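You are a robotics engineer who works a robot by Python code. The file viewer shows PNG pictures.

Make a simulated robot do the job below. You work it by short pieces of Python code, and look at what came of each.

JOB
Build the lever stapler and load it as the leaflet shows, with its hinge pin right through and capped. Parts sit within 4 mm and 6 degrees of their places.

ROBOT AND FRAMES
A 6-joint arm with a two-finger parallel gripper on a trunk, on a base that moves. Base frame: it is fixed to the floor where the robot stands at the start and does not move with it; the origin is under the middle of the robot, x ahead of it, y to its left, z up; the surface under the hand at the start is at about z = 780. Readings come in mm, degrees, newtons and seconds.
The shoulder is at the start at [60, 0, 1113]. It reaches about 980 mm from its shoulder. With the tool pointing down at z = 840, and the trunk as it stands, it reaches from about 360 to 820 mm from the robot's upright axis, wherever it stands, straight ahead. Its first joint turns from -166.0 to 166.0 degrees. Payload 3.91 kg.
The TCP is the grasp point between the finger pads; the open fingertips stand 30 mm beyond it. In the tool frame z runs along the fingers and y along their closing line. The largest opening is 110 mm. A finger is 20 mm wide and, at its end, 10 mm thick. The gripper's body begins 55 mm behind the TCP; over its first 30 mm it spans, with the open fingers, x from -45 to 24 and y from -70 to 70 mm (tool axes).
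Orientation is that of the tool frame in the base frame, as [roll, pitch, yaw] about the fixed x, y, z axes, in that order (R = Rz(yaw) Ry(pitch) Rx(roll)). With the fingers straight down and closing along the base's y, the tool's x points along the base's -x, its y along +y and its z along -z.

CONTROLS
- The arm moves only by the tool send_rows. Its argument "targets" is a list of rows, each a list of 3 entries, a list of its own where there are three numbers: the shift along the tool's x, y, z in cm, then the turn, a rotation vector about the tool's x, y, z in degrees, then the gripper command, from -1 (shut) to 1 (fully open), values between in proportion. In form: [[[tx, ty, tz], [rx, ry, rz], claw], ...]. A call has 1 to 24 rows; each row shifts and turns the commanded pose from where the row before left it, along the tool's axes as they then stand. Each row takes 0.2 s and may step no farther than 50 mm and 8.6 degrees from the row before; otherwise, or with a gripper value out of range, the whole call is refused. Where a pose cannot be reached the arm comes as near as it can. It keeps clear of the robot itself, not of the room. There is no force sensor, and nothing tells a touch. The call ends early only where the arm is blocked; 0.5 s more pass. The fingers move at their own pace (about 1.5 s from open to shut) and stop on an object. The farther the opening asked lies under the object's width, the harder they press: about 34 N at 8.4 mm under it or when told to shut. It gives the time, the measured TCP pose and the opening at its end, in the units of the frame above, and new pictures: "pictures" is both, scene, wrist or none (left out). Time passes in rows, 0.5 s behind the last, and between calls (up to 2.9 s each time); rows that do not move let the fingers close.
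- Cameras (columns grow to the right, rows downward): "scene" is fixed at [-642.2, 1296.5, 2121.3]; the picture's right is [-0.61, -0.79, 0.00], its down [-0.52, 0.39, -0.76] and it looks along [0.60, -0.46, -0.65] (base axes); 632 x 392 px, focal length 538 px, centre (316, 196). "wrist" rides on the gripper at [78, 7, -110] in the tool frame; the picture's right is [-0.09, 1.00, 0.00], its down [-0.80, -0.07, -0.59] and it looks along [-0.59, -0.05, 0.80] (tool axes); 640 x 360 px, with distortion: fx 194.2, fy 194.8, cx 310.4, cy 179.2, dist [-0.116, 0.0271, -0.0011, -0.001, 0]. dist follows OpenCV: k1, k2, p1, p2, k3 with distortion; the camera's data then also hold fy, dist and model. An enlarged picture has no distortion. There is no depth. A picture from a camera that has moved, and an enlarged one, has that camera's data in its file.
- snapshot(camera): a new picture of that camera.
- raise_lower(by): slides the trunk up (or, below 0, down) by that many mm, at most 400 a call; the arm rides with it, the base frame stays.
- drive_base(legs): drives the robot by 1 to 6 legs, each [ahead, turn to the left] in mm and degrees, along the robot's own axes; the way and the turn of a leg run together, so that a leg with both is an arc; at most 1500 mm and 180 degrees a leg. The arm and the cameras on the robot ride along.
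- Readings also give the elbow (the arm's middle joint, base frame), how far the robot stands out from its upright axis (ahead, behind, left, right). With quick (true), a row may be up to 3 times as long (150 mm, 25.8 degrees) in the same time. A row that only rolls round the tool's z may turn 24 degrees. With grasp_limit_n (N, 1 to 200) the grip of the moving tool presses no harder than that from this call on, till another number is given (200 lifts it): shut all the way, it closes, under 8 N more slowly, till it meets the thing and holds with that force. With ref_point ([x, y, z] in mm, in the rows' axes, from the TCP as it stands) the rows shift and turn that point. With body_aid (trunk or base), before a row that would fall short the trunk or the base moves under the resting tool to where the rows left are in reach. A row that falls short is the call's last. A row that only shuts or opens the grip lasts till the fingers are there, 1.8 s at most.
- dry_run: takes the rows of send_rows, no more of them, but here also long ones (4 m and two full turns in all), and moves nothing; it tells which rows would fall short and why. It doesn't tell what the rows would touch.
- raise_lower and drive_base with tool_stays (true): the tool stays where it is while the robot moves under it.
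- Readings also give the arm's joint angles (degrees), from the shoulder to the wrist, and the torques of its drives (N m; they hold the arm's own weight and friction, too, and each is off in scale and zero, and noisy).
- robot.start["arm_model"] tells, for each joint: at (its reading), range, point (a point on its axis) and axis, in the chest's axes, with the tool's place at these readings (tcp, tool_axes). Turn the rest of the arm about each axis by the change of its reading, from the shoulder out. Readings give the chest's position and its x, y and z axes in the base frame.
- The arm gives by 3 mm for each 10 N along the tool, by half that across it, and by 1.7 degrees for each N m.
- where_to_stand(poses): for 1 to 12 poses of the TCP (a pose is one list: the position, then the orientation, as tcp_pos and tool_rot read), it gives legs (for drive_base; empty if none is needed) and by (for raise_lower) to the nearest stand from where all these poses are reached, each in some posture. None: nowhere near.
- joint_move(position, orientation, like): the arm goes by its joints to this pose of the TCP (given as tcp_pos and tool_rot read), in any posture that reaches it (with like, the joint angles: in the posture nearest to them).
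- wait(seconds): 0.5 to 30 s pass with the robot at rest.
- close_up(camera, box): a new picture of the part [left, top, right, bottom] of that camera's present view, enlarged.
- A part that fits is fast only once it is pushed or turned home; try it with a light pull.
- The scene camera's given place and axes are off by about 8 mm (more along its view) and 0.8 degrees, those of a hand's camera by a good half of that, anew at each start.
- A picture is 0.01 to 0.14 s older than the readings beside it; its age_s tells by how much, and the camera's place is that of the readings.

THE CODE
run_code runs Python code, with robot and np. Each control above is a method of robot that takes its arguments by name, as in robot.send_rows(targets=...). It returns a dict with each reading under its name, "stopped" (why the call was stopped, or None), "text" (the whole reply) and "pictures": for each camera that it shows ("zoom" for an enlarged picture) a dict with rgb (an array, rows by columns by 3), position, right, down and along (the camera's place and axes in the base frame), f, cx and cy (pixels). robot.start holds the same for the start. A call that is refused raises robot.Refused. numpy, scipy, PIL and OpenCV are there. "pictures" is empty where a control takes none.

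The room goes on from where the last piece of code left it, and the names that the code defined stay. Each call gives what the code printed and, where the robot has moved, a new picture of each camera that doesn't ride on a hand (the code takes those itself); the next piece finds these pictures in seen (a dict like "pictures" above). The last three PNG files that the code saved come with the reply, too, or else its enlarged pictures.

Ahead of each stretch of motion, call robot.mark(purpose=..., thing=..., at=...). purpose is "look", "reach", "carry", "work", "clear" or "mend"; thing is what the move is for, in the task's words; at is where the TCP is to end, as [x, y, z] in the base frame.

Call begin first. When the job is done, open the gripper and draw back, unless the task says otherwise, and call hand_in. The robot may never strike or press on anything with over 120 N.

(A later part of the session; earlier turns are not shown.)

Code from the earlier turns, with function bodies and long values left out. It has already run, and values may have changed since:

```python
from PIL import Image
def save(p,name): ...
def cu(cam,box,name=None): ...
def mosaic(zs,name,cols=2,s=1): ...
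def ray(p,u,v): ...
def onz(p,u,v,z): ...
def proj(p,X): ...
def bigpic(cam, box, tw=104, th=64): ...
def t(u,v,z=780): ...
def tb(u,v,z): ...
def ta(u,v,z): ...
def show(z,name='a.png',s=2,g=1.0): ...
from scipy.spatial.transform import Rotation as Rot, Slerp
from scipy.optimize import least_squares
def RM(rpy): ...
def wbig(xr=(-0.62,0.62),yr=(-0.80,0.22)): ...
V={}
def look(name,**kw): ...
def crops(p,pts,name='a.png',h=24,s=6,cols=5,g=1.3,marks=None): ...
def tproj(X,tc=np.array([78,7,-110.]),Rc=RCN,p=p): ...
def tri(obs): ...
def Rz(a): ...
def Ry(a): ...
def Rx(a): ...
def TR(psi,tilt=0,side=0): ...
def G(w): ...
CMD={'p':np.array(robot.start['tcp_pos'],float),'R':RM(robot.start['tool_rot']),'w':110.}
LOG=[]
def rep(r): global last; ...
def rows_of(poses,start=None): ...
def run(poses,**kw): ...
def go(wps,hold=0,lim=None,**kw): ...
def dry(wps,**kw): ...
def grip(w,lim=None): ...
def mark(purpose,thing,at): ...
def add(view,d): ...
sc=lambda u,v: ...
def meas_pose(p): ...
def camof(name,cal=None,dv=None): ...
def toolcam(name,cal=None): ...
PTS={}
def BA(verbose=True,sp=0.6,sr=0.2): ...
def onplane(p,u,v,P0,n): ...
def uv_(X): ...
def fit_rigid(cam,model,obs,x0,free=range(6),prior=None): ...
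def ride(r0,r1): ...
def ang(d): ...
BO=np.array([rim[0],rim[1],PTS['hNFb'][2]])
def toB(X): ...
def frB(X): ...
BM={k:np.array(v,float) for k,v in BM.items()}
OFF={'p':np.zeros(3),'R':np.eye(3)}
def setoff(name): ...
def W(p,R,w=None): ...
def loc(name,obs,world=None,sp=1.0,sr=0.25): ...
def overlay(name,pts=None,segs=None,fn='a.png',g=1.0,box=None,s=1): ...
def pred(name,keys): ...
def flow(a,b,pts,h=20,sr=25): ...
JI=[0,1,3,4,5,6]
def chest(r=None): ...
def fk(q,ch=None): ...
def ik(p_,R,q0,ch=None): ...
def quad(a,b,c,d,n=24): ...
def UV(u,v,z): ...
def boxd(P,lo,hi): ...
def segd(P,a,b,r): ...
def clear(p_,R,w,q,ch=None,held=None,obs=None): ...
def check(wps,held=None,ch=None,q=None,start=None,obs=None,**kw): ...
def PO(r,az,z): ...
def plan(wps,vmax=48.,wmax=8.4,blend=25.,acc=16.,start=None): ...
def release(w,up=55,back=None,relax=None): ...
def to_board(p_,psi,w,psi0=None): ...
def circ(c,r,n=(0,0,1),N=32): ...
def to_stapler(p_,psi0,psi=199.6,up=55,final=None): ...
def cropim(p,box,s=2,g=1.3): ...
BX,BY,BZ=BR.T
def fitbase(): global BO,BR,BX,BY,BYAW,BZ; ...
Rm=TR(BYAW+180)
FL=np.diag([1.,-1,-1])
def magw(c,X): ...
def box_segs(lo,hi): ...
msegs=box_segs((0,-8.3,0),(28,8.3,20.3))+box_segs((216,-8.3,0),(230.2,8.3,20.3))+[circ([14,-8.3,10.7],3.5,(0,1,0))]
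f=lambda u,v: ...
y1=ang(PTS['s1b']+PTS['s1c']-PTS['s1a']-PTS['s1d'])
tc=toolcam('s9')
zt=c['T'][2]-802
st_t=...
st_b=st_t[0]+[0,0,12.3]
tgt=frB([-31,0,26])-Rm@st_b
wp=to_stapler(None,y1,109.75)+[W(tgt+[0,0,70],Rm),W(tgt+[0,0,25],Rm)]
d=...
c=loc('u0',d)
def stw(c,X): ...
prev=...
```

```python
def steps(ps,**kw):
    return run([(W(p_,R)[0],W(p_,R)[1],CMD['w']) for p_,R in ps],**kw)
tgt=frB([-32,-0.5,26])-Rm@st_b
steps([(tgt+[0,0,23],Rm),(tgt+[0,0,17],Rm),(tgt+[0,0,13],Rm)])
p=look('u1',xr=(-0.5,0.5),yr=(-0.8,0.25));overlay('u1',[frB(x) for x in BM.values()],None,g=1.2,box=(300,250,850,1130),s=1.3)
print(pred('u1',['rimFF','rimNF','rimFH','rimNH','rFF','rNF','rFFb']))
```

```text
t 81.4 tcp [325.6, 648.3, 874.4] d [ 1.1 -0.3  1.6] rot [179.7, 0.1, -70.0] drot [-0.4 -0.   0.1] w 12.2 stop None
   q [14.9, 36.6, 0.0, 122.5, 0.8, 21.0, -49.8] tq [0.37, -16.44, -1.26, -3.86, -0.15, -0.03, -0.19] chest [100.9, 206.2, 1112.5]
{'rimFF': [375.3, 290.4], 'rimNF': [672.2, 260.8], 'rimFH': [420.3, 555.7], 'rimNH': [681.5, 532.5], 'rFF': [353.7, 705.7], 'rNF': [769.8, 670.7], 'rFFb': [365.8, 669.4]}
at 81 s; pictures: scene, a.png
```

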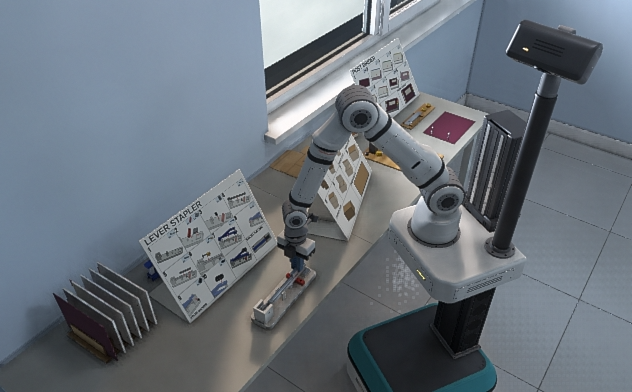

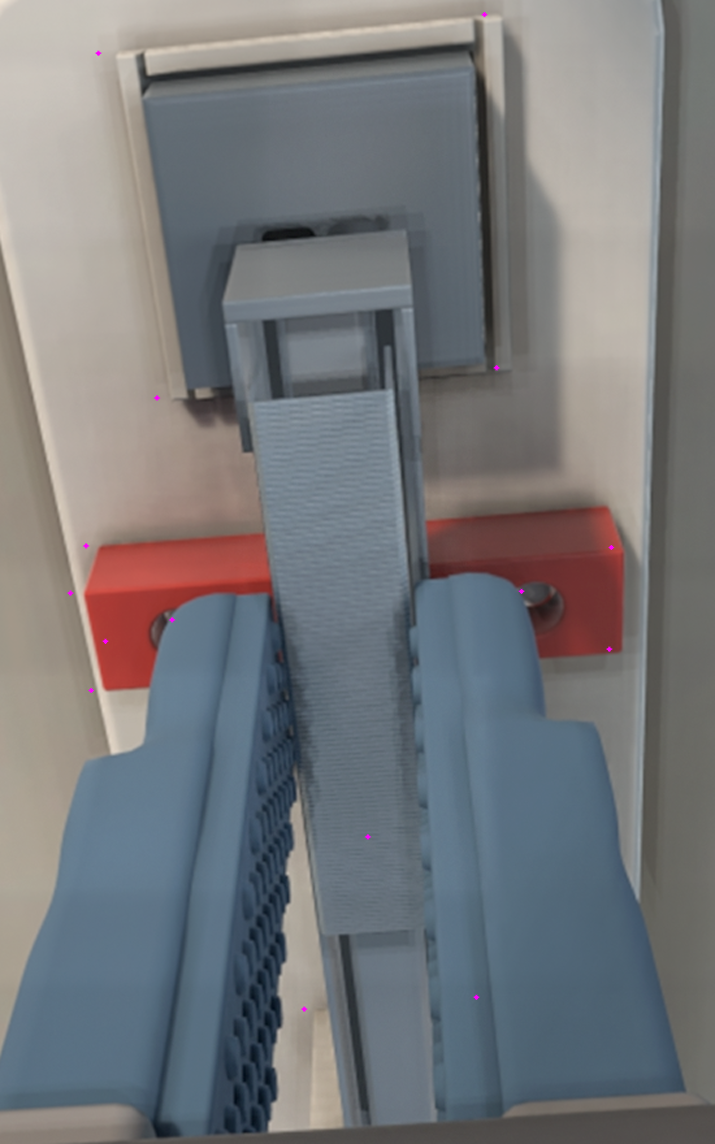

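```python
def un(d,box,s): return {n:((u+.5)/s-.5+box[0],(v+.5)/s-.5+box[1]) for n,(u,v) in d.items()}
BM.update({'nF':np.array([3.1,7.8,44.6]),'nN':np.array([3.0,-9.1,44.6]),'nFb':np.array([3.4,8.0,24.3]),'nNb':np.array([3.5,-8.8,24.3])})
d=un({'rimFF':(117,53),'rimNF':(501,16),'rimFH':(173,399),'rimNH':(510,369),'rFF':(85,594),'rFH':(105,690),'rNF':(623,550),'rNH':(622,652),'rFFb':(101,546),'nF':(223,305),'nN':(412,287),'nFb':(237,246),'nNb':(405,231)},(300,250),1.3)
c=loc('u1',d);print('strip',toB(stw(c,[30,0,0])),toB(stw(c,[-30,0,0])))
show(np.zeros((8,8,3),np.uint8),'a.png',1)
```

```text
dv [ 1.1  0.2  0.2 -0.1 -0.5  0. ] res [-0.6  1.5  0.1  1.  -0.7 -0.2  0.8  0.6 -0.3 -0.9 -0.3  0.1  1.4 -0.3  0.2 -0.6 -0.4  0.   0.4  0.1  0.1  2.  -0.  -1.3 -0.6 -2.3]
off [ 1.9 -1.1  1.9] [-0.4 -0.5  0.1]
strip [-3.6 -0.3 39.2] [-63.6  -0.6  39.1]
at 81 s; pictures: a.png
```

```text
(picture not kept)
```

```python
tgt=frB([-30.4,-0.5,27.0])-Rm@st_b
steps([(tgt+[0,0,8]-BX*2.5,Rm),(tgt+[0,0,3.5]-BX*2,Rm),(tgt+[0,0,0.5]-BX*1,Rm),(tgt,Rm)])
p=look('u2',xr=(-0.5,0.5),yr=(-0.8,0.25));overlay('u2',[frB(x) for x in BM.values()],None,g=1.2,box=(300,250,850,1130),s=1.3)
```

```text
t 82.5 tcp [327.1, 646.2, 863.4] d [1.5 0.6 2.7] rot [179.7, 0.3, -70.4] drot [-0.2 -0.1 -0. ] w 12.2 stop None
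   q [15.1, 38.2, 0.0, 122.6, 1.2, 19.2, -49.8] tq [1.06, -16.98, -1.26, -2.46, -0.05, 0.1, -0.13] chest [100.9, 206.0, 1112.6]
at 83 s; pictures: scene, a.png
```

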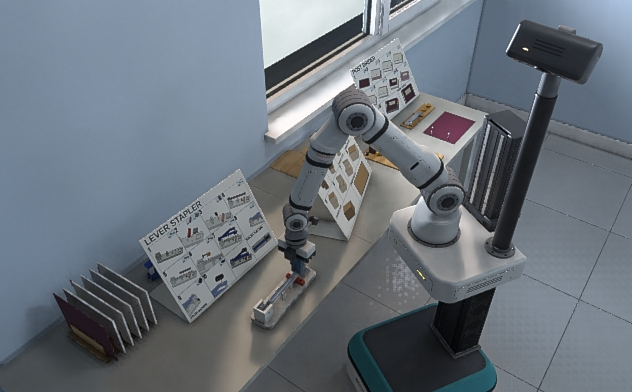

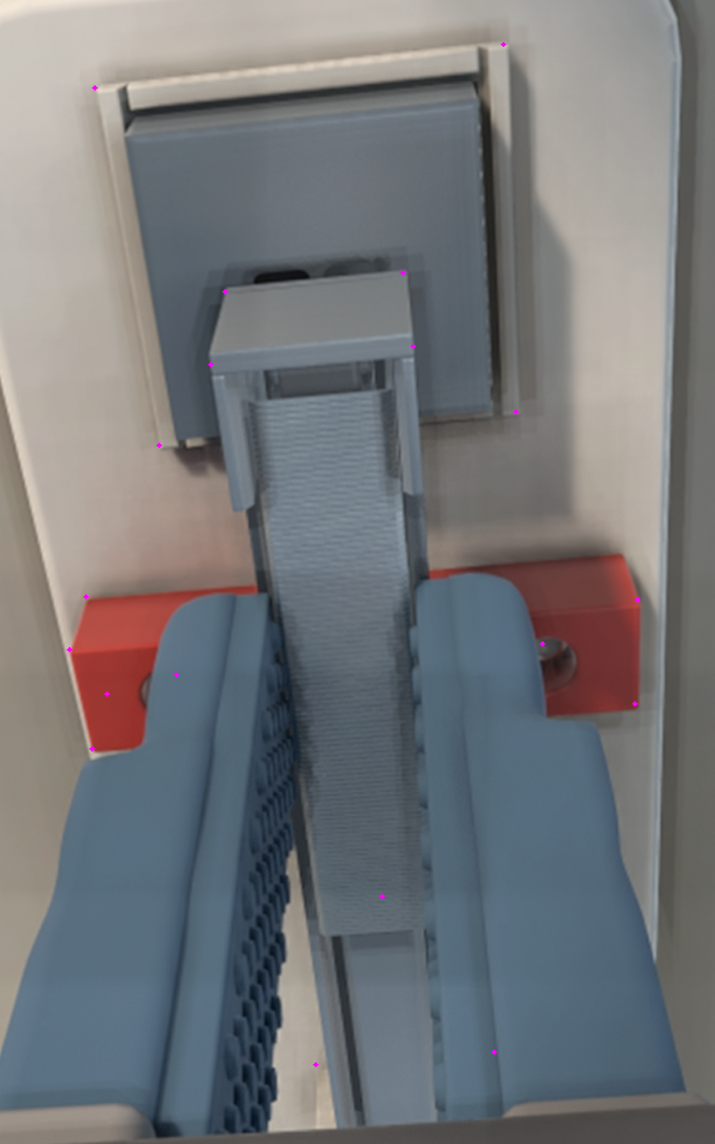

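```python
d=un({'rimFF':(99,88),'rimNF':(508,43),'rimFH':(163,449),'rimNH':(520,413),'rFF':(72,653),'rFH':(93,752),'rNF':(640,603),'rNH':(638,709),'rFFb':(87,600)},(300,250),1.3)
c=loc('u2',d);print('strip',toB(stw(c,[30,0,0])),toB(stw(c,[-30,0,0])))
n_=un({'nF':(212,361),'nN':(414,340),'nFb':(227,288),'nNb':(407,271),'in':(314,367)},(300,250),1.3)
for k_,z in (('nF',44.6),('nN',44.6),('nFb',24.3),('nNb',24.3),('in',44.6)): print(k_,toB(onz(c,*n_[k_],BO[2]+z)))
z=cu('scene',[278,255,323,290]);V['ZM7']=z
overlay('ZM7',None,[frB(q+[-227.3,0,24.3]) for q in msegs]+[stw(c,q) for q in box_segs((-30,-6.2,0),(30,6.2,12.3))],s=1.5,g=1.3)
```

```text
dv [ 0.3  0.2 -0.9 -0.1 -0.   0.1] res [-1.   0.4  0.3  1.9 -1.2 -1.2 -0.1  1.1 -0.8 -0.4  0.3  0.1  1.2  0.   0.5 -1.2  0.5 -0.5]
off [1.7 0.9 1.1] [-0.3 -0.1  0.1]
strip [-2.4 -0.3 26.1] [-62.4  -0.2  26.3]
nF [ 3.5  8.  44.6]
nN [ 3.7 -8.8 44.6]
nFb [ 3.9  8.1 24.3]
nNb [ 3.8 -8.8 24.3]
in [ 2.3 -0.4 44.6]
at 83 s; pictures: a.png
```

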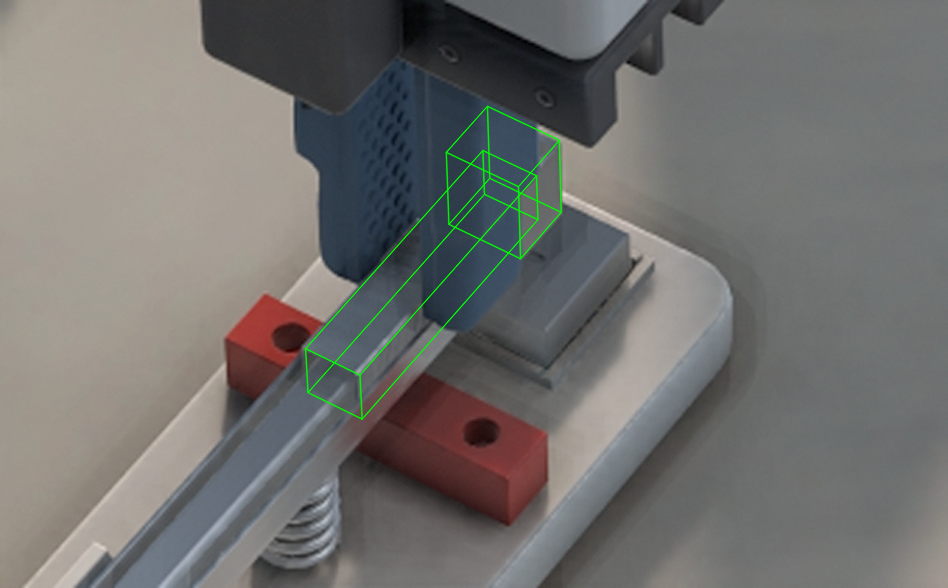

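```python
def nudge(d,n=1,rot=None):
    ps=[]
    for i in range(n):
        R=CMD['R'] if rot is None else Rot.from_rotvec(np.array(rot)*(i+1)/n,degrees=True).as_matrix()@CMD['R']
        ps.append((CMD['p']+np.array(d)*(i+1)/n,R,CMD['w']))
    return run(ps)
nudge(BX*3.1+[0,0,0.5],2)
p=look('u3',xr=(-0.5,0.5),yr=(-0.8,0.25));overlay('u3',[frB(x) for x in BM.values()],None,g=1.2,box=(300,250,850,800),s=1.6)
```

```text
t 83.3 tcp [327.7, 643.7, 861.2] d [1. 1. 0.] rot [179.8, 0.3, -70.6] drot [-0.2 -0.2 -0.2] w 12.2 stop None
   q [15.4, 38.0, 0.0, 123.0, 1.5, 18.9, -50.4] tq [0.49, -15.29, -1.5, -3.51, -0.16, 0.25, -0.02] chest [100.9, 206.0, 1112.5]
at 83 s; pictures: scene, a.png
```

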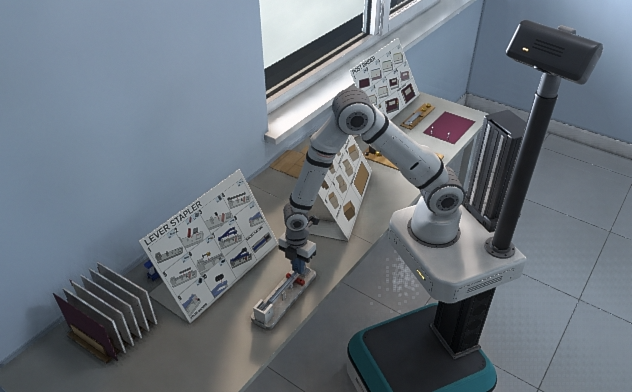

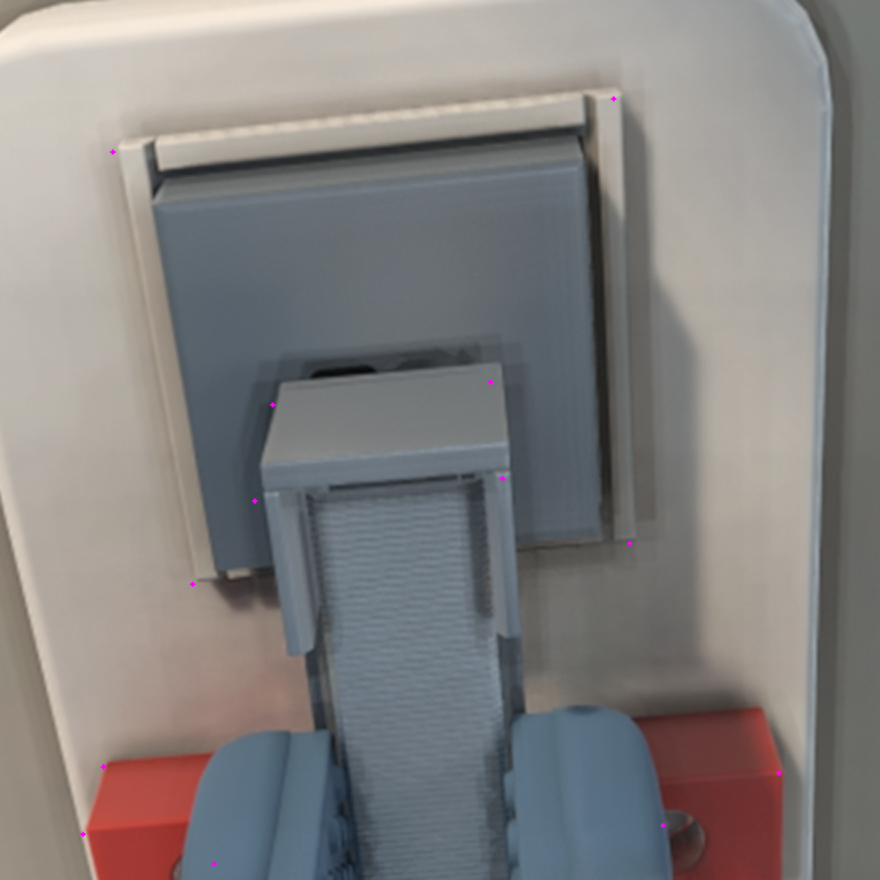

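```python
bx=(300,250)
d=un({'rimFF':(119,144),'rimNF':(621,91),'rimFH':(199,580),'rimNH':(636,538),'rFF':(87,831),'rNF':(783,773),'rFFb':(108,762)},bx,1.6)
c=loc('u3',d);print('strip',toB(stw(c,[30,0,0])),toB(stw(c,[-30,0,0])))
n_=un({'nF':(261,466),'nN':(509,441),'nFb':(281,383),'nNb':(500,363),'cF':(288,655),'cN':(521,636)},bx,1.6)
def fitmag(views):
    """views: list of (cam,{name:uv}); unknown x shift, y shift, pitch about spring"""
    Mm={'nF':(230.3,8.4,20.3),'nN':(230.3,-8.4,20.3),'nFb':(230.3,8.3,0),'nNb':(230.3,-8.3,0),'cF':(216.3,8.4,20.3),'cN':(216.3,-8.4,20.3),'lF':(28,8.3,20.3),'lN':(28,-8.3,20.3),'sFr':(46.2,6.7,15.9),'sNr':(46.2,-6.7,15.9),'sFf':(49.8,6.7,15.9),'sNf':(49.8,-6.7,15.9),'lFr':(0,8.3,20.3),'lNr':(0,-8.3,20.3)}
    def P(x,X): return frB((np.array(X)+[x[0],x[1],0]-[-76.4+8*0,0,0])@Ry(x[2]).T+[-76.4,0,24.2])
    def res(x): return np.concatenate([(proj(c_,P(x,[Mm[k] for k in o]))-np.array(list(o.values()))).ravel()*(1 if 'tcp' in c_ else 1) for c_,o in views])
    s=least_squares(res,[-227,0,0]);print('rear x,y,pitch',s.x.round(2),'res',s.fun.round(1));return s.x
fitmag([(c,n_)])
z=cu('scene',[245,255,325,325]);V['ZM8']=z
overlay('ZM8',[frB(x) for x in BM.values()],[frB(q+[-227.3,0,24.0]) for q in msegs],s=3,g=1.3,box=(100,0,560,392))
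```

```text
dv [ 0.3  0.6 -0.3  0.  -0.1  0.1] res [-0.3  0.5  0.2  0.7 -1.  -0.5  0.1  0.6  0.  -0.8  1.4 -2.  -0.3  0.3]
off [ 1.   1.  -0.1] [-0.  -0.2  0. ]
strip [ 0.1 -0.8 25.2] [-59.9  -0.7  25.8]
rear x,y,pitch [-226.3   -0.6    1.4] res [-0.  -1.2 -1.7 -0.1  1.7 -0.2 -1.1 -0.7  1.3  1.6 -0.1  0.6]
at 83 s; pictures: a.png
```

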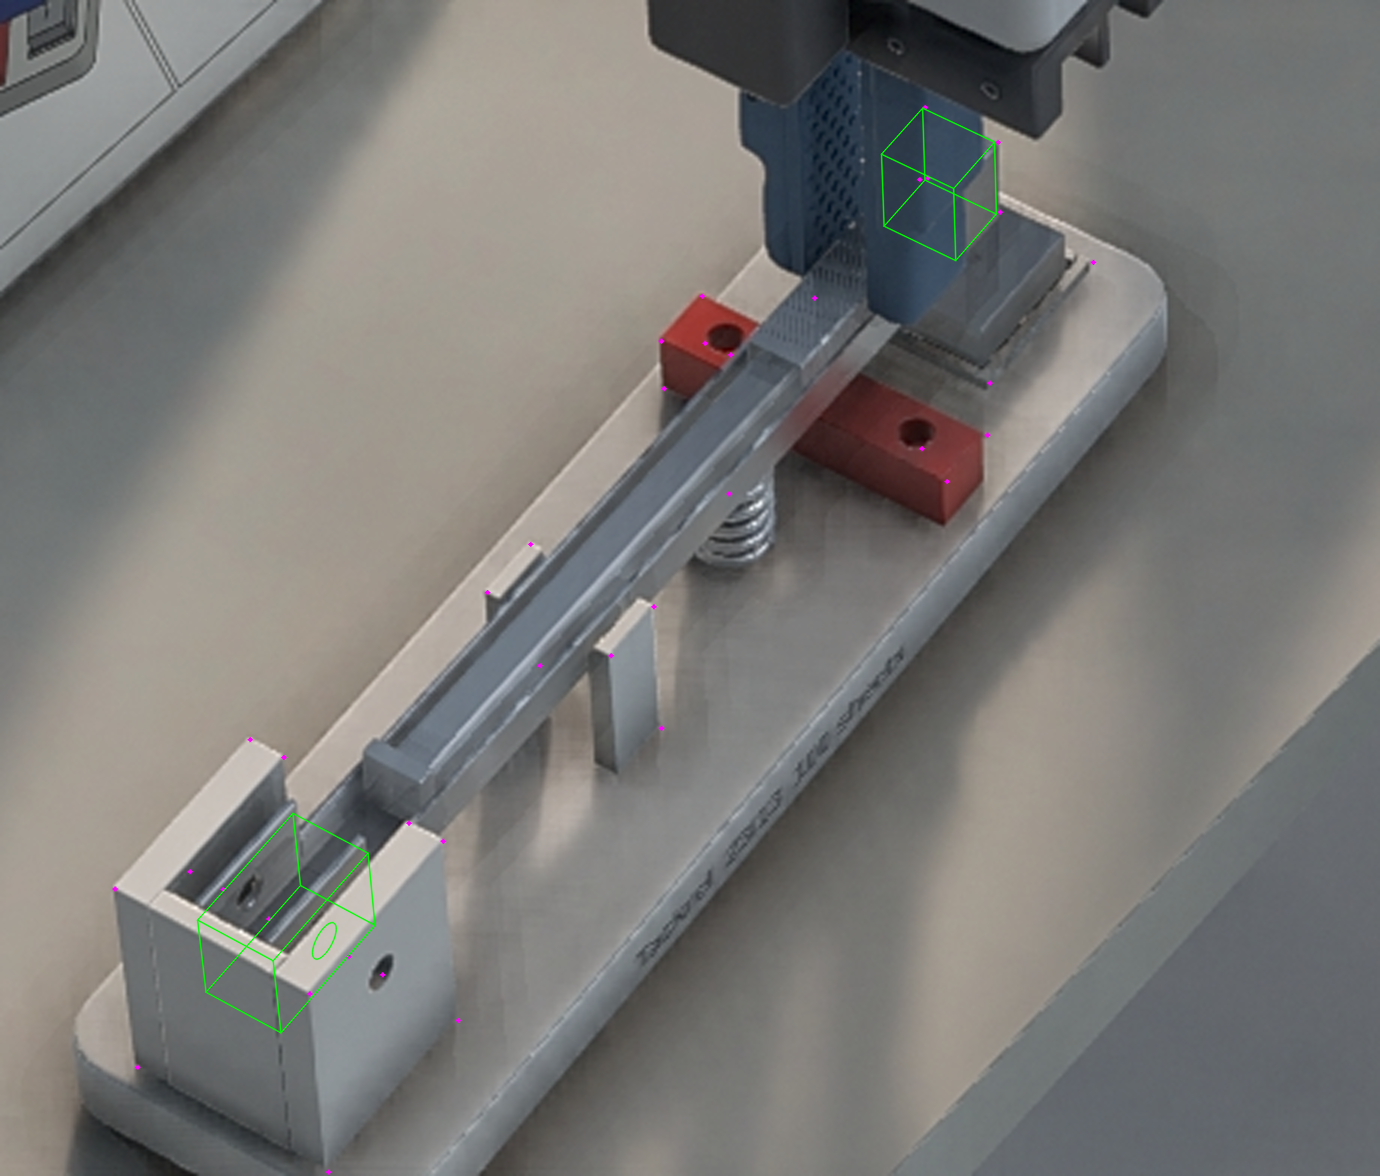

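```python
mark('clear','staple strip',CMD['p']+[0,0,50])
release(22,up=48,relax=BX*0.8+np.array([0,0,2.2]))
p=look('u4',xr=(-0.5,0.5),yr=(-0.8,0.25));overlay('u4',[frB(x) for x in BM.values()],None,g=1.2,box=(330,300,850,1130),s=1.4)
```

```text
t 84.9 tcp [328.8, 640.9, 912.6] d [ 1.9 -1.   1.2] rot [179.8, 0.3, -70.6] drot [-0.2 -0.2 -0.2] w 21.4 stop None
   q [15.7, 31.2, 0.0, 123.4, 1.1, 25.3, -50.3] tq [0.26, -15.65, -1.07, -4.3, 0.0, 0.14, -0.19] chest [100.9, 206.0, 1112.5]
at 85 s; pictures: scene, a.png
```

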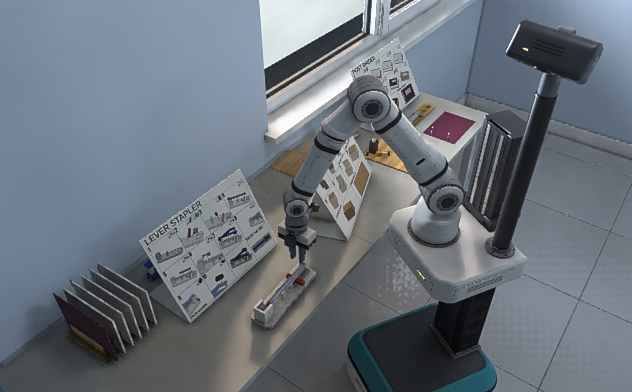

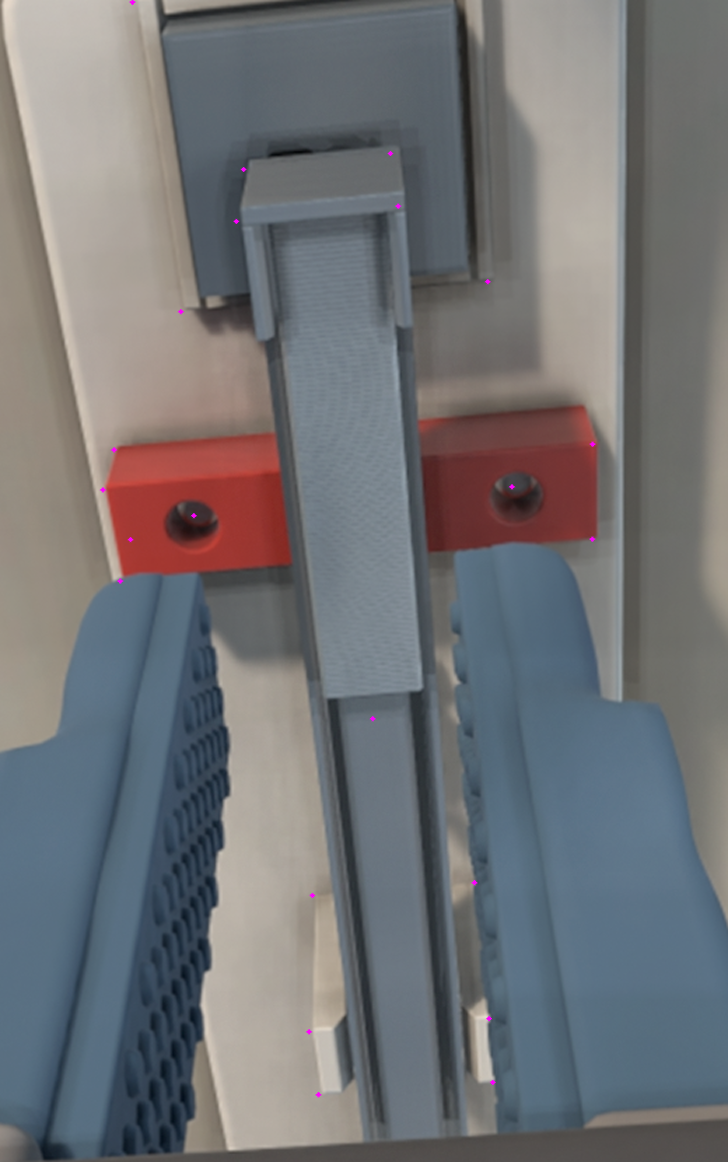

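```python
bx=(330,300)
d=un({'rimFH':(186,309),'rimNH':(492,280),'rFF':(107,487),'rFH':(123,578),'rNF':(597,443),'rNH':(597,537),'rFFb':(118,448),'gFF':(314,1029),'gFH':(323,1093),'gFFb':(316,894)},bx,1.4)
c=loc('u4',d)
fitmag([(c,un({'nF':(241,210),'nN':(404,194),'nFb':(250,160),'nNb':(398,146),'cF':(258,341),'cN':(412,326)},bx,1.4))])
for uv in un({'a':(327,698),'b':(422,690)},bx,1.4).values(): print(toB(onz(c,*uv,BO[2]+38.6)))
st2=np.mean([PTS[k] for k in ['s2a','s2b','s2c','s2d']],0);y2=ang(PTS['s2b']+PTS['s2c']-PTS['s2a']-PTS['s2d']);print(st2,y2)
OFF['p']=np.array([0.8,0.3,1.6]);OFF['R']=np.eye(3)
wp=to_board(st2-OFF['p']+[0,0,55],y2,28,psi0=109.7);check(wp,acc=20)
mark('reach','staple strip',st2+[0,0,25])
go(wp,acc=20)
p=look('s10',xr=(-0.5,0.5),yr=(-0.6,0.25));overlay('s10',[PTS[k] for k in ['y1','y2','y3','y4','k1','k2','k3','k4','s2a','s2b','s2c','s2d']])
```

```text
dv [ 0.5  0.3  0.1  0.  -0.1 -0. ] res [-0.5  0.3  0.2 -0.4  0.2  0.5  1.1  0.7  0.  -0.8 -0.2 -0.   0.3 -0.2 -0.7  0.6 -0.5 -0.1  0.1 -0.3]
off [ 3.  -0.7  1.5] [-0.  -0.1 -0.1]
rear x,y,pitch [-226.3   -0.7    0. ] res [ 0.2 -0.9 -0.9 -1.1  0.9  0.2 -0.9 -0.5  0.5  1.2  0.3  1.3]
[-58.6   5.3  38.6]
[-58.6  -7.   38.6]
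[ 590.8 -121.6  801.9] 63.69668866365383
21 rows; min clear [('cart-fing', 48, 6), ('cart-body', 53, 6), ('cart-cam', 90, 1), ('cart-wrist', 122, 3)] 
  qend [ 115.    53.7   86.3   -0.    40.1 -102.8] maxdq [8.  5.8 6.6 0.4 3.8 5.3] q5min 26.0
t 89.6 tcp [590.8, -122.5, 857.0] d [ 0.8 -0.6  1.7] rot [-179.9, 0.2, -116.4] drot [ 0.1 -0.2 -0.1] w 28.4 stop None
   q [115.2, 53.5, 0.0, 86.2, 0.1, 40.1, -103.0] tq [-0.41, -22.52, -0.79, -6.36, -0.1, -0.07, -0.09] chest [100.9, 205.7, 1112.5]
at 90 s; pictures: scene, a.png
```

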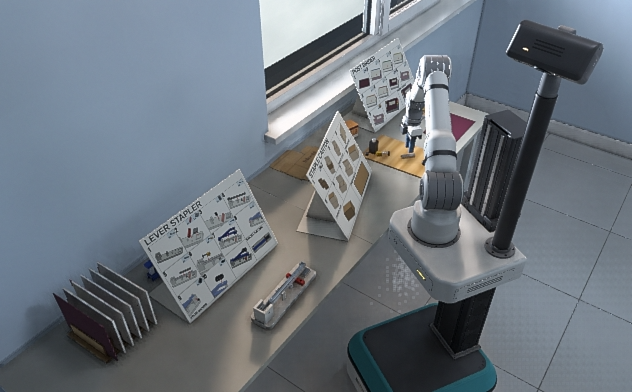

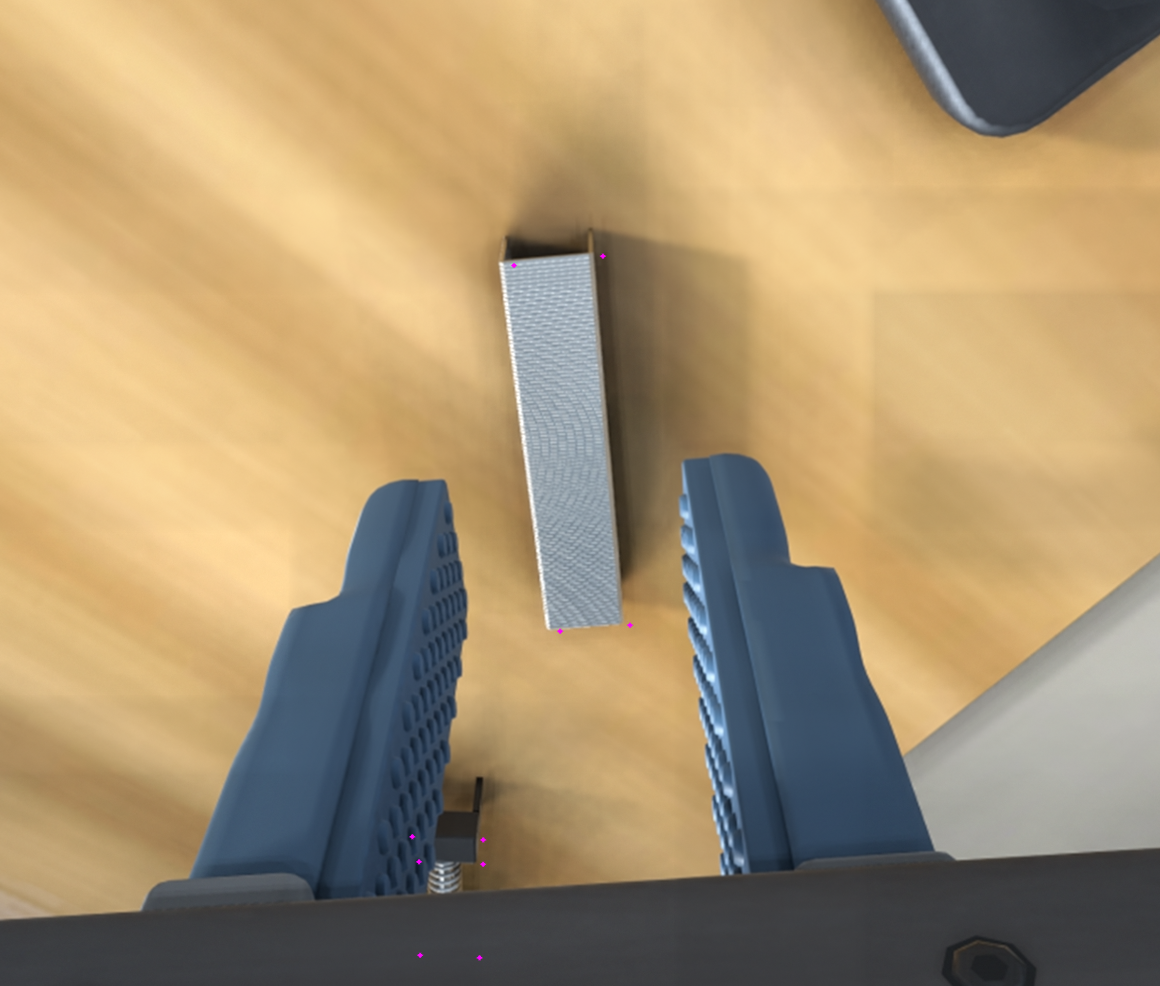

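```python
d={'s2a':(501,262),'s2d':(592,253),'s2b':(547,629),'s2c':(621,624)}
c=loc('s10',d,PTS)
go([W(st2+[0,0,25.2],TR(y2))],acc=8)
grip(0,lim=12)
p=look('s11',xr=(-0.35,0.35),yr=(-0.5,0.2));overlay('s11',[PTS[k] for k in ['s2a','s2b','s2c','s2d']])
```

```text
dv [-1.1  1.2 -0.4  0.1  0.   0.1] res [ 0.9  0.1 -0.9 -0.2  2.8  0.6 -1.2 -0.5]
off [-0.2  0.1  1.2] [ 0.1 -0.1  0.1]
t 90.7 tcp [592.8, -121.1, 828.4] d [1.8 0.6 2.5] rot [-179.8, 0.1, -116.4] drot [ 0.  -0.3  0. ] w 28.4 stop None
   q [114.9, 56.7, 0.0, 85.1, 0.1, 38.0, -102.7] tq [0.69, -23.26, -0.75, -6.3, -0.02, -0.08, -0.1] chest [100.8, 205.7, 1112.5]
t 92.5 tcp [592.9, -121.5, 828.8] d [1.9 0.2 2.9] rot [-179.9, -0.2, -116.4] drot [-0.2 -0.1  0. ] w 12.5 stop None
   q [114.8, 56.7, 0.0, 85.1, -0.3, 38.1, -102.3] tq [0.34, -23.01, -0.75, -6.03, -0.08, 0.13, -0.18] chest [100.9, 205.7, 1112.5]
at 93 s; pictures: scene, a.png
```

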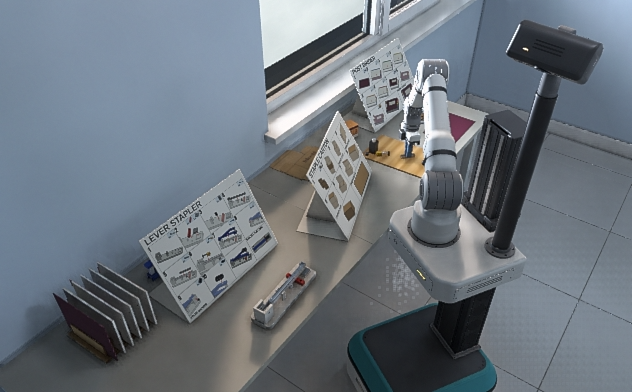

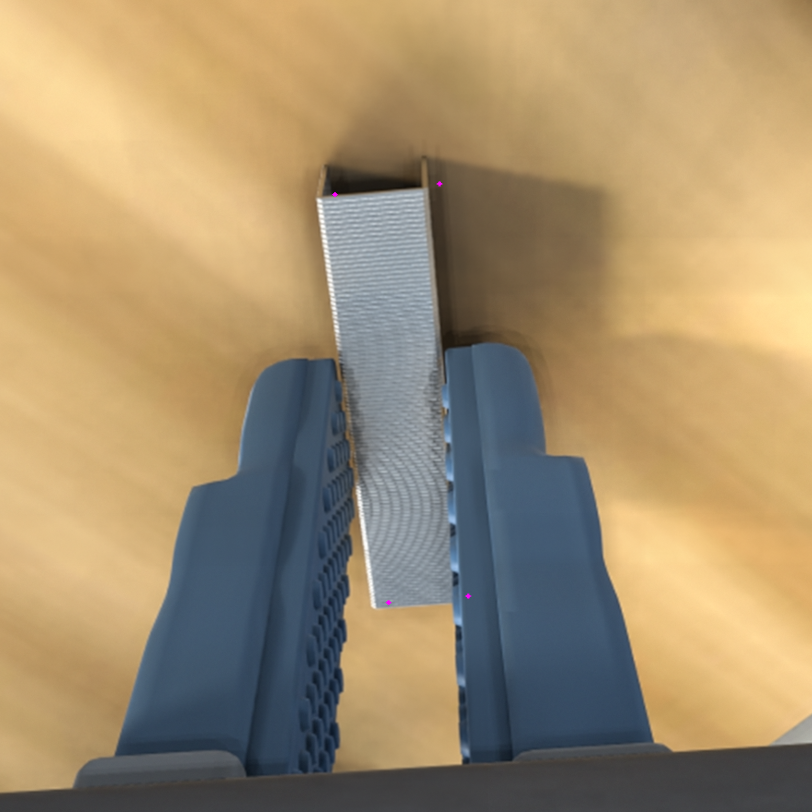

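```python
tc=toolcam('s11');c=camof('s11');zt=c['T'][2]-802
st_t=fit_rigid(tc,[[30,-6.2,0],[30,6.2,0],[-30,-6.2,0],[30,-6.2,12.3],[30,6.2,12.3]],[(318,198),(427,188),(373,608),(323,165),(426,157)],(np.array([0,0,zt]),np.eye(3)),prior=[5,5,1,1,1,1])
st_b=st_t[0]+[0,0,12.3]
OFF['p']=np.array([2.0,-0.3,1.3]);OFF['R']=Rot.from_rotvec([-0.2,-0.2,0],degrees=True).as_matrix()
tgt=frB([-92,-0.6,26.3])-Rm@st_b;print(tgt)
wp=to_stapler(None,y2,109.75)+[W(tgt+[0,0,65],Rm),W(tgt+[0,0,18],Rm)]
check(wp,held=([-30,-7,25],[30,7,39]),acc=20)
mark('carry','staple strip',tgt)
go(wp,acc=20)
p=look('u5',xr=(-0.5,0.5),yr=(-1.0,0.25));overlay('u5',[frB(x) for x in BM.values()],None,g=1.2,box=(200,0,900,1380),s=1.0)
```

```text
t [ 1.6  0.1 26.2] rot [0.2 0.  0.2] res [ 0.8 -0.  -0.8  0.5 -0.1  0.1  1.5  0.2 -1.4 -0.8]
[306.2 703.6 863.2]
24 rows; min clear [('cart-body', 53, 14), ('cart-held', 55, 14), ('cart-fing', 58, 14), ('cart-cam', 108, 18)] 
  qend [  9.2  39.  114.8   0.6  26.2 -43.6] maxdq [8.  5.7 6.7 0.1 2.9 5.3] q5min 26.0
t 97.8 tcp [303.2, 703.6, 880.8] d [-1.  -0.3  0.9] rot [179.5, 0.2, -70.1] drot [-0.2  0.3  0.1] w 12.5 stop None
   q [9.4, 38.9, 0.0, 115.0, 1.0, 26.3, -44.3] tq [0.59, -18.53, -1.4, -4.3, 0.05, -0.06, -0.23] chest [100.9, 206.0, 1112.6]
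at 98 s; pictures: scene, a.png
```

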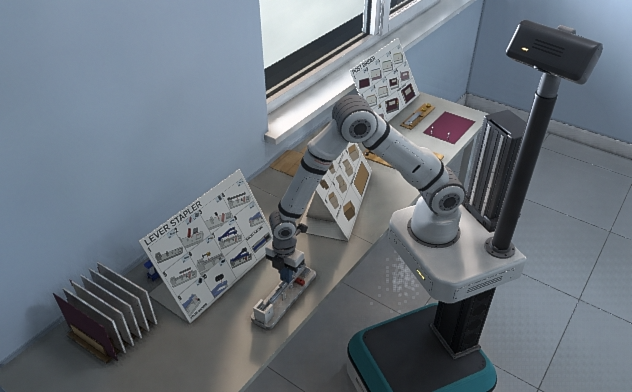

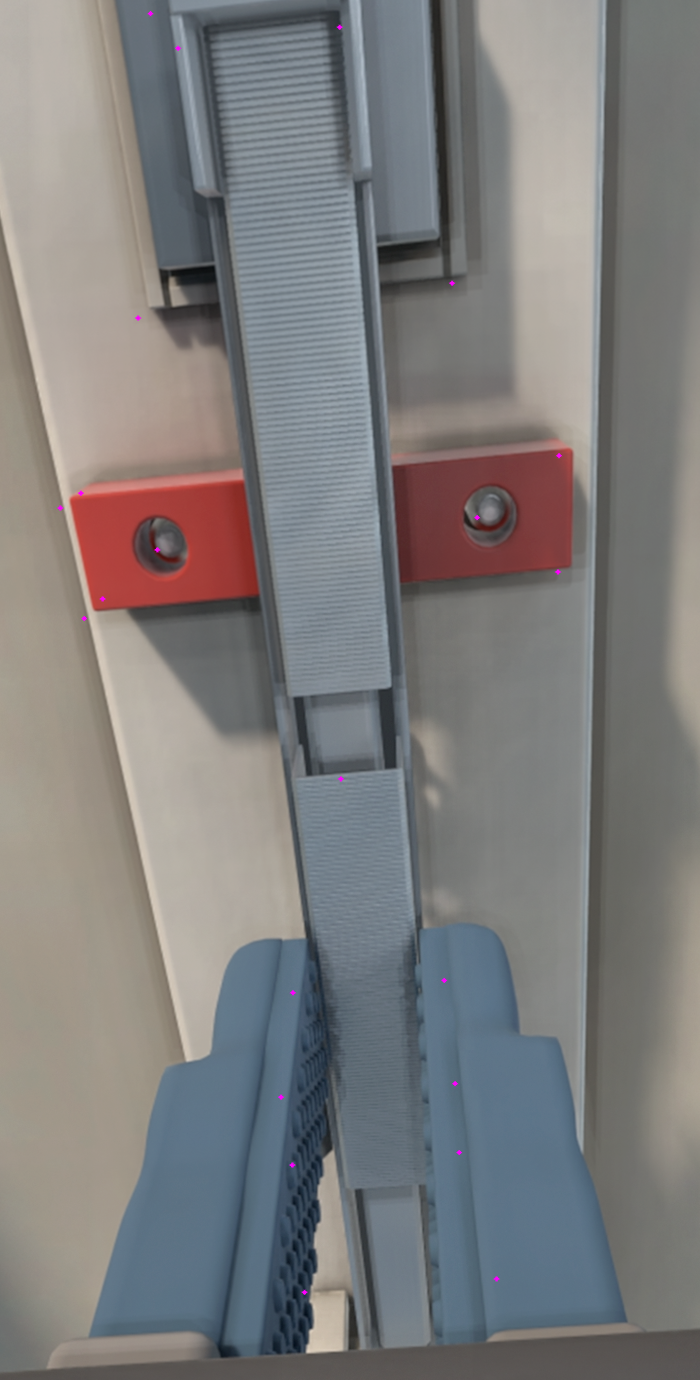

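```python
bx=(200,0)
BM.update({'s1F':np.array([-58.6,5.3,38.6]),'s1N':np.array([-58.6,-7.0,38.6])})
d=un({'rimFH':(150,308),'rimNH':(466,274),'rFF':(71,498),'rFH':(95,610),'rNF':(573,449),'rNH':(571,566),'s1F':(288,696),'s1N':(391,687),'hFFb':(315,1292)},bx,1)
d.pop('hFFb')
c=loc('u5',d);print('strip',toB(stw(c,[30,0,0])),toB(stw(c,[-30,0,0])))
tgt=frB([-91,-0.7,27.3])-Rm@st_b
steps([(tgt+[0,0,13],Rm),(tgt+[0,0,8],Rm),(tgt+[0,0,3],Rm),(tgt+[0,0,0.5],Rm)])
p=look('u6',xr=(-0.5,0.5),yr=(-1.0,0.25));overlay('u6',[frB(x) for x in BM.values()],None,g=1.2,box=(200,250,900,1380),s=1.0)
```

```text
dv [ 1.1  1.3 -0.3 -0.  -0.1  0.2] res [ 0.5 -0.2  0.3  0.3  0.2  0.4 -0.8 -0.1 -0.2 -0.8 -0.4 -0.7  3.   0.3 -1.5  0.5]
off [0.8 0.5 0.3] [-0.1  0.1  0.4]
strip [-63.2  -1.4  43.3] [-123.2   -1.8   43.4]
t 98.9 tcp [306.6, 700.5, 865.8] d [ 0.9 -1.6  1.4] rot [-179.8, 0.0, -70.6] drot [-0.1 -0.1  0. ] w 12.5 stop None
   q [9.6, 40.5, 0.0, 115.3, -0.3, 24.0, -42.8] tq [0.85, -18.53, -1.16, -4.67, -0.16, -0.13, -0.15] chest [100.9, 206.0, 1112.5]
at 99 s; pictures: scene, a.png
```

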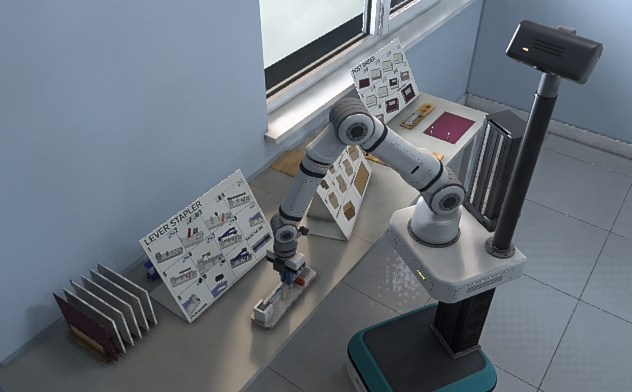

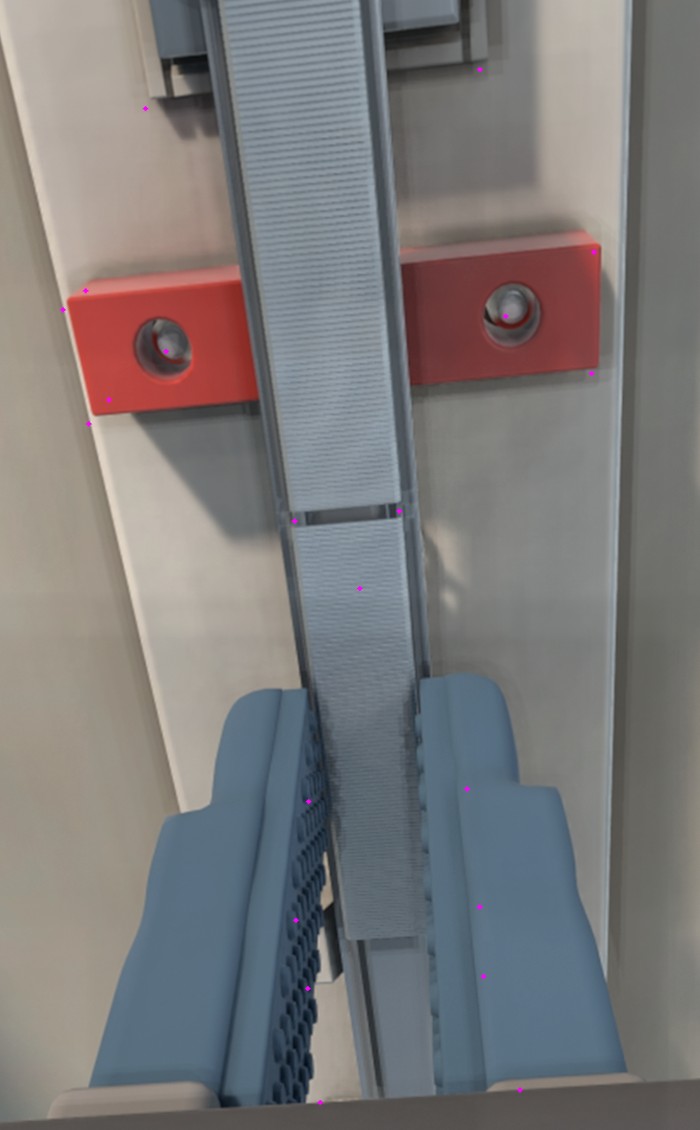

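```python
bx=(200,250)
d=un({'rimFH':(152,98),'rimNH':(487,60),'rFF':(68,298),'rFH':(94,415),'rNF':(601,244),'rNH':(598,367),'rFFb':(91,280)},bx,1)
c=loc('u6',d);print('strip',toB(stw(c,[30,0,0])),toB(stw(c,[-30,0,0])))
print([toB(onz(c,*uv,BO[2]+38.6)) for uv in un({'a':(292,511),'b':(401,501)},bx,1).values()])
show(np.zeros((8,8,3),np.uint8),'a.png',1)
```

```text
dv [ 0.3  0.9  0.3  0.1 -0.1  0.3] res [ 0.1 -0.3  0.6  0.1  0.3  1.2 -0.7 -0.7 -0.   0.1 -0.2 -0.9 -0.2  0.8]
off [ 1.8 -0.9  1.9] [ 0.  -0.2  0.4]
strip [-59.4   0.1  29.3] [-119.4    0.    29.4]
[array([-58.4,   6.2,  38.6]), array([-58.4,  -6.6,  38.6])]
at 99 s; pictures: a.png
```

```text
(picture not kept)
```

```python
nudge(BX*0.6-BY*0.3+[0,0,-2.4],1)
mark('clear','staple strip',CMD['p']+[0,0,50])
release(22,up=48)
p=look('u7',xr=(-0.5,0.5),yr=(-1.0,0.25));overlay('u7',[frB(x) for x in BM.values()],None,g=1.2,box=(250,100,850,1380),s=1.1)
z=cu('scene',[245,255,325,325]);V['ZM9']=z;show(z['rgb'][:,100:560],'b.png',2.5,1.3)
```

```text
t 99.3 tcp [306.9, 701.5, 864.2] d [1.3 0.  2.2] rot [-179.7, 0.0, -70.6] drot [-0.1 -0.2  0. ] w 12.5 stop None
   q [9.6, 40.7, 0.0, 115.2, -0.4, 23.9, -42.7] tq [0.25, -16.45, -0.66, -3.97, -0.1, -0.19, -0.05] chest [100.8, 206.0, 1112.6]
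t 101.2 tcp [305.6, 700.2, 911.6] d [ 0.  -1.3  1.6] rot [-179.7, 0.0, -70.6] drot [-0.1 -0.2  0. ] w 21.5 stop None
   q [9.4, 34.7, 0.0, 115.7, -0.3, 29.3, -42.6] tq [0.13, -16.78, -1.11, -5.32, -0.02, 0.11, -0.02] chest [100.9, 206.1, 1112.5]
at 101 s; pictures: scene, a.png, b.png
```

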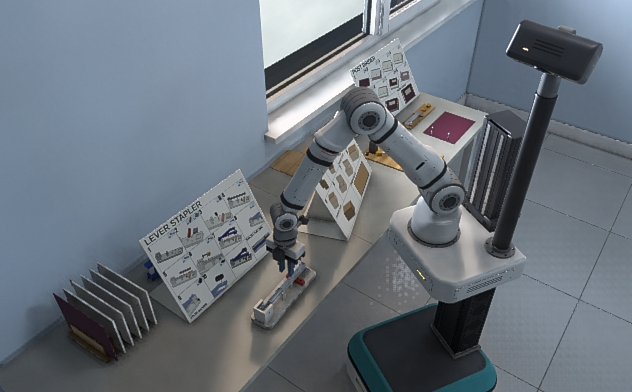

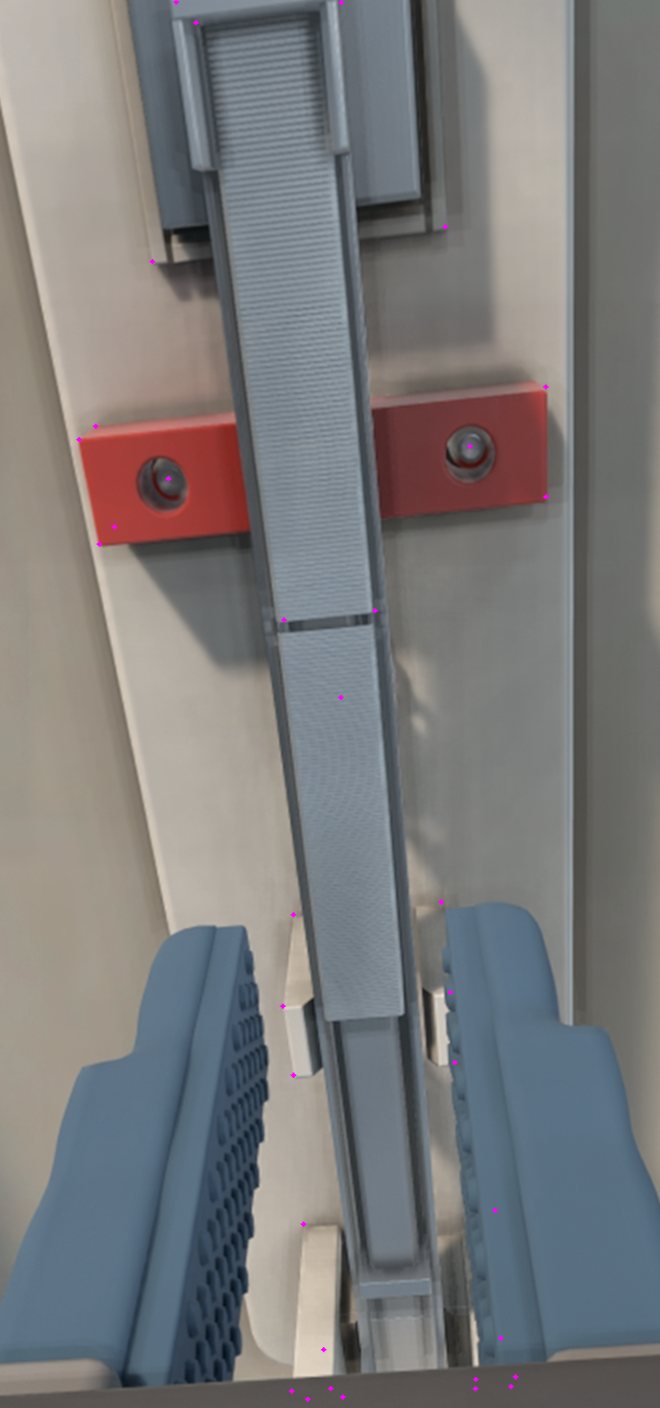

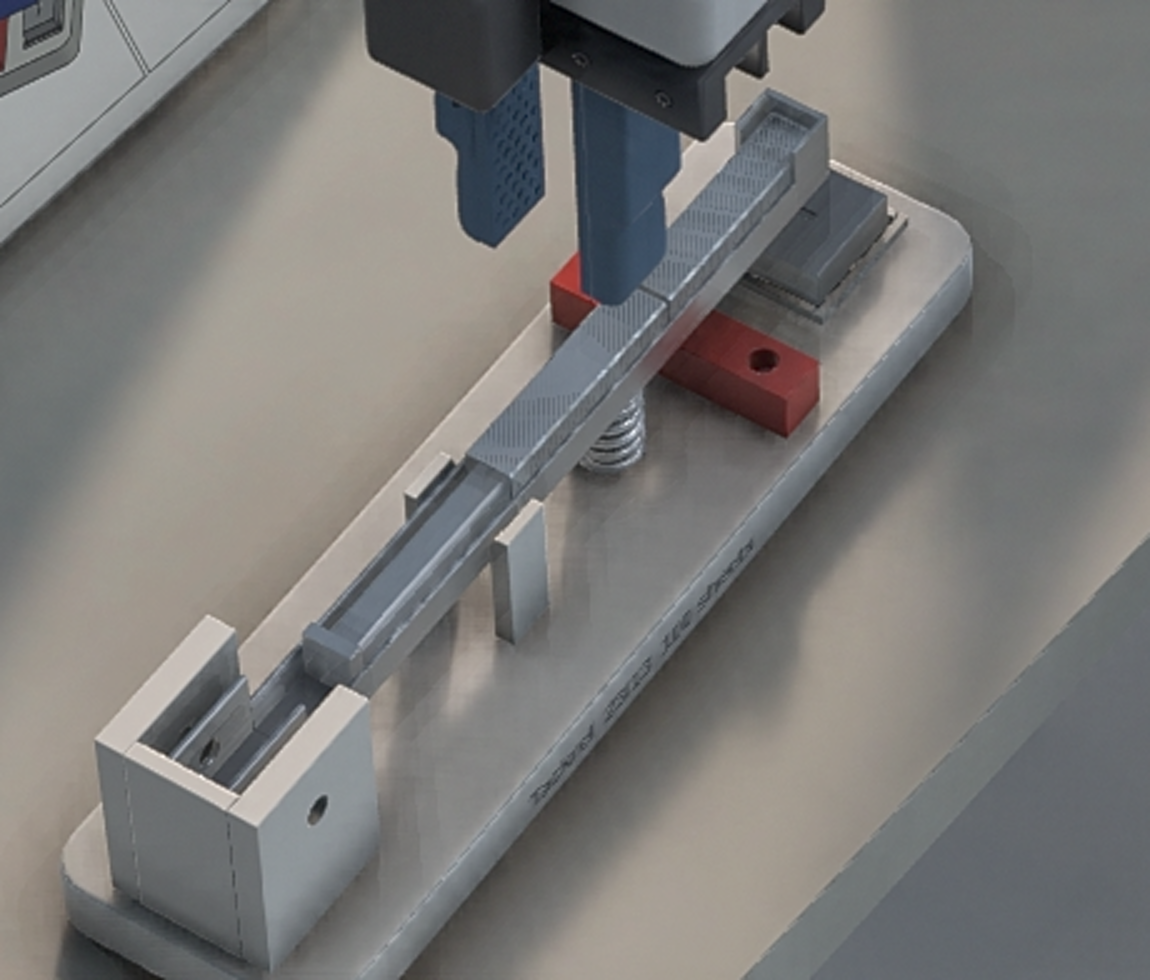

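```python
bx=(250,100)
d=un({'rimFH':(153,263),'rimNH':(446,229),'rFF':(79,440),'rFH':(100,545),'rNF':(547,391),'rNH':(546,500),'gFF':(285,1007),'gFH':(295,1077),'hFFb':(304,1228)},bx,1.1)
c=loc('u7',d);add('u7',d)
for n,uv in un({'s1rF':(277,619),'s1rN':(373,610),'s2fF':(280,632),'s2fN':(375,624),'s2rF':(324,1021),'s2rN':(403,1015)},bx,1.1).items(): print(n,toB(onz(c,*uv,BO[2]+38.6)))
fitmag([(c,un({'cF':(194,172),'cN':(349,152),'sFf':(358,1284),'sNf':(430,1278),'sFr':(359,1298),'sNr':(431,1293)},bx,1.1))])
for n in ['k1','k2','k3','k4','y1','y2','y3','y4']: print(n,PTS[n])
pk=(PTS['k1']+PTS['k2'])/2;py=(PTS['y1']+PTS['y2'])/2;print(np.linalg.norm(py-pk),ang(py-pk),np.linalg.norm(PTS['y1']-PTS['y4']),np.linalg.norm(PTS['y1']-PTS['y2']),np.linalg.norm(PTS['k3']-PTS['k2']))
overlay('ZM9',[frB(x) for x in BM.values()],[frB(q+[-226.3,0,24.0]) for q in msegs],s=4,g=1.3,box=(120,220,300,392))
```

```text
dv [ 0.3  0.2 -0.3 -0.2  0.   0. ] res [ 0.3  0.6  0.2 -0.2  0.8  1.1  0.   0.7 -0.4 -2.2  0.9 -1.4 -1.2  0.9 -0.8  0.1 -0.4 -1.2]
off [ 0.8 -0.3  1.3] [-0.2 -0.1  0.1]
s1rF [-58.2   6.4  38.6]
s1rN [-58.3  -6.6  38.6]
s2fF [-59.9   6.2  38.6]
s2fN [-60.1  -6.7  38.6]
s2rF [-120.4    7.1   38.6]
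s2rN [-120.5   -5.8   38.6]
rear x,y,pitch [-226.7    0.2   -0.3] res [-0.5 -0.5 -1.4  0.5  1.1 -0.3  0.1  0.7  1.9 -0.2  0.3 -0.1]
k1 [655.7 -75.1 806.1]
k2 [644.8 -67.6 806.1]
k3 [648.4 -62.4 806.2]
k4 [658.5 -69.2 806.2]
y1 [685.9 -29.6 806.6]
y2 [676.9 -22.7 806.6]
y3 [663.8 -41.2 806.6]
y4 [673.7 -48.1 806.6]
54.90507974129312 55.462394735143214 22.170992263917853 11.401945286144201 6.331525190358606
at 101 s; pictures: a.png
```

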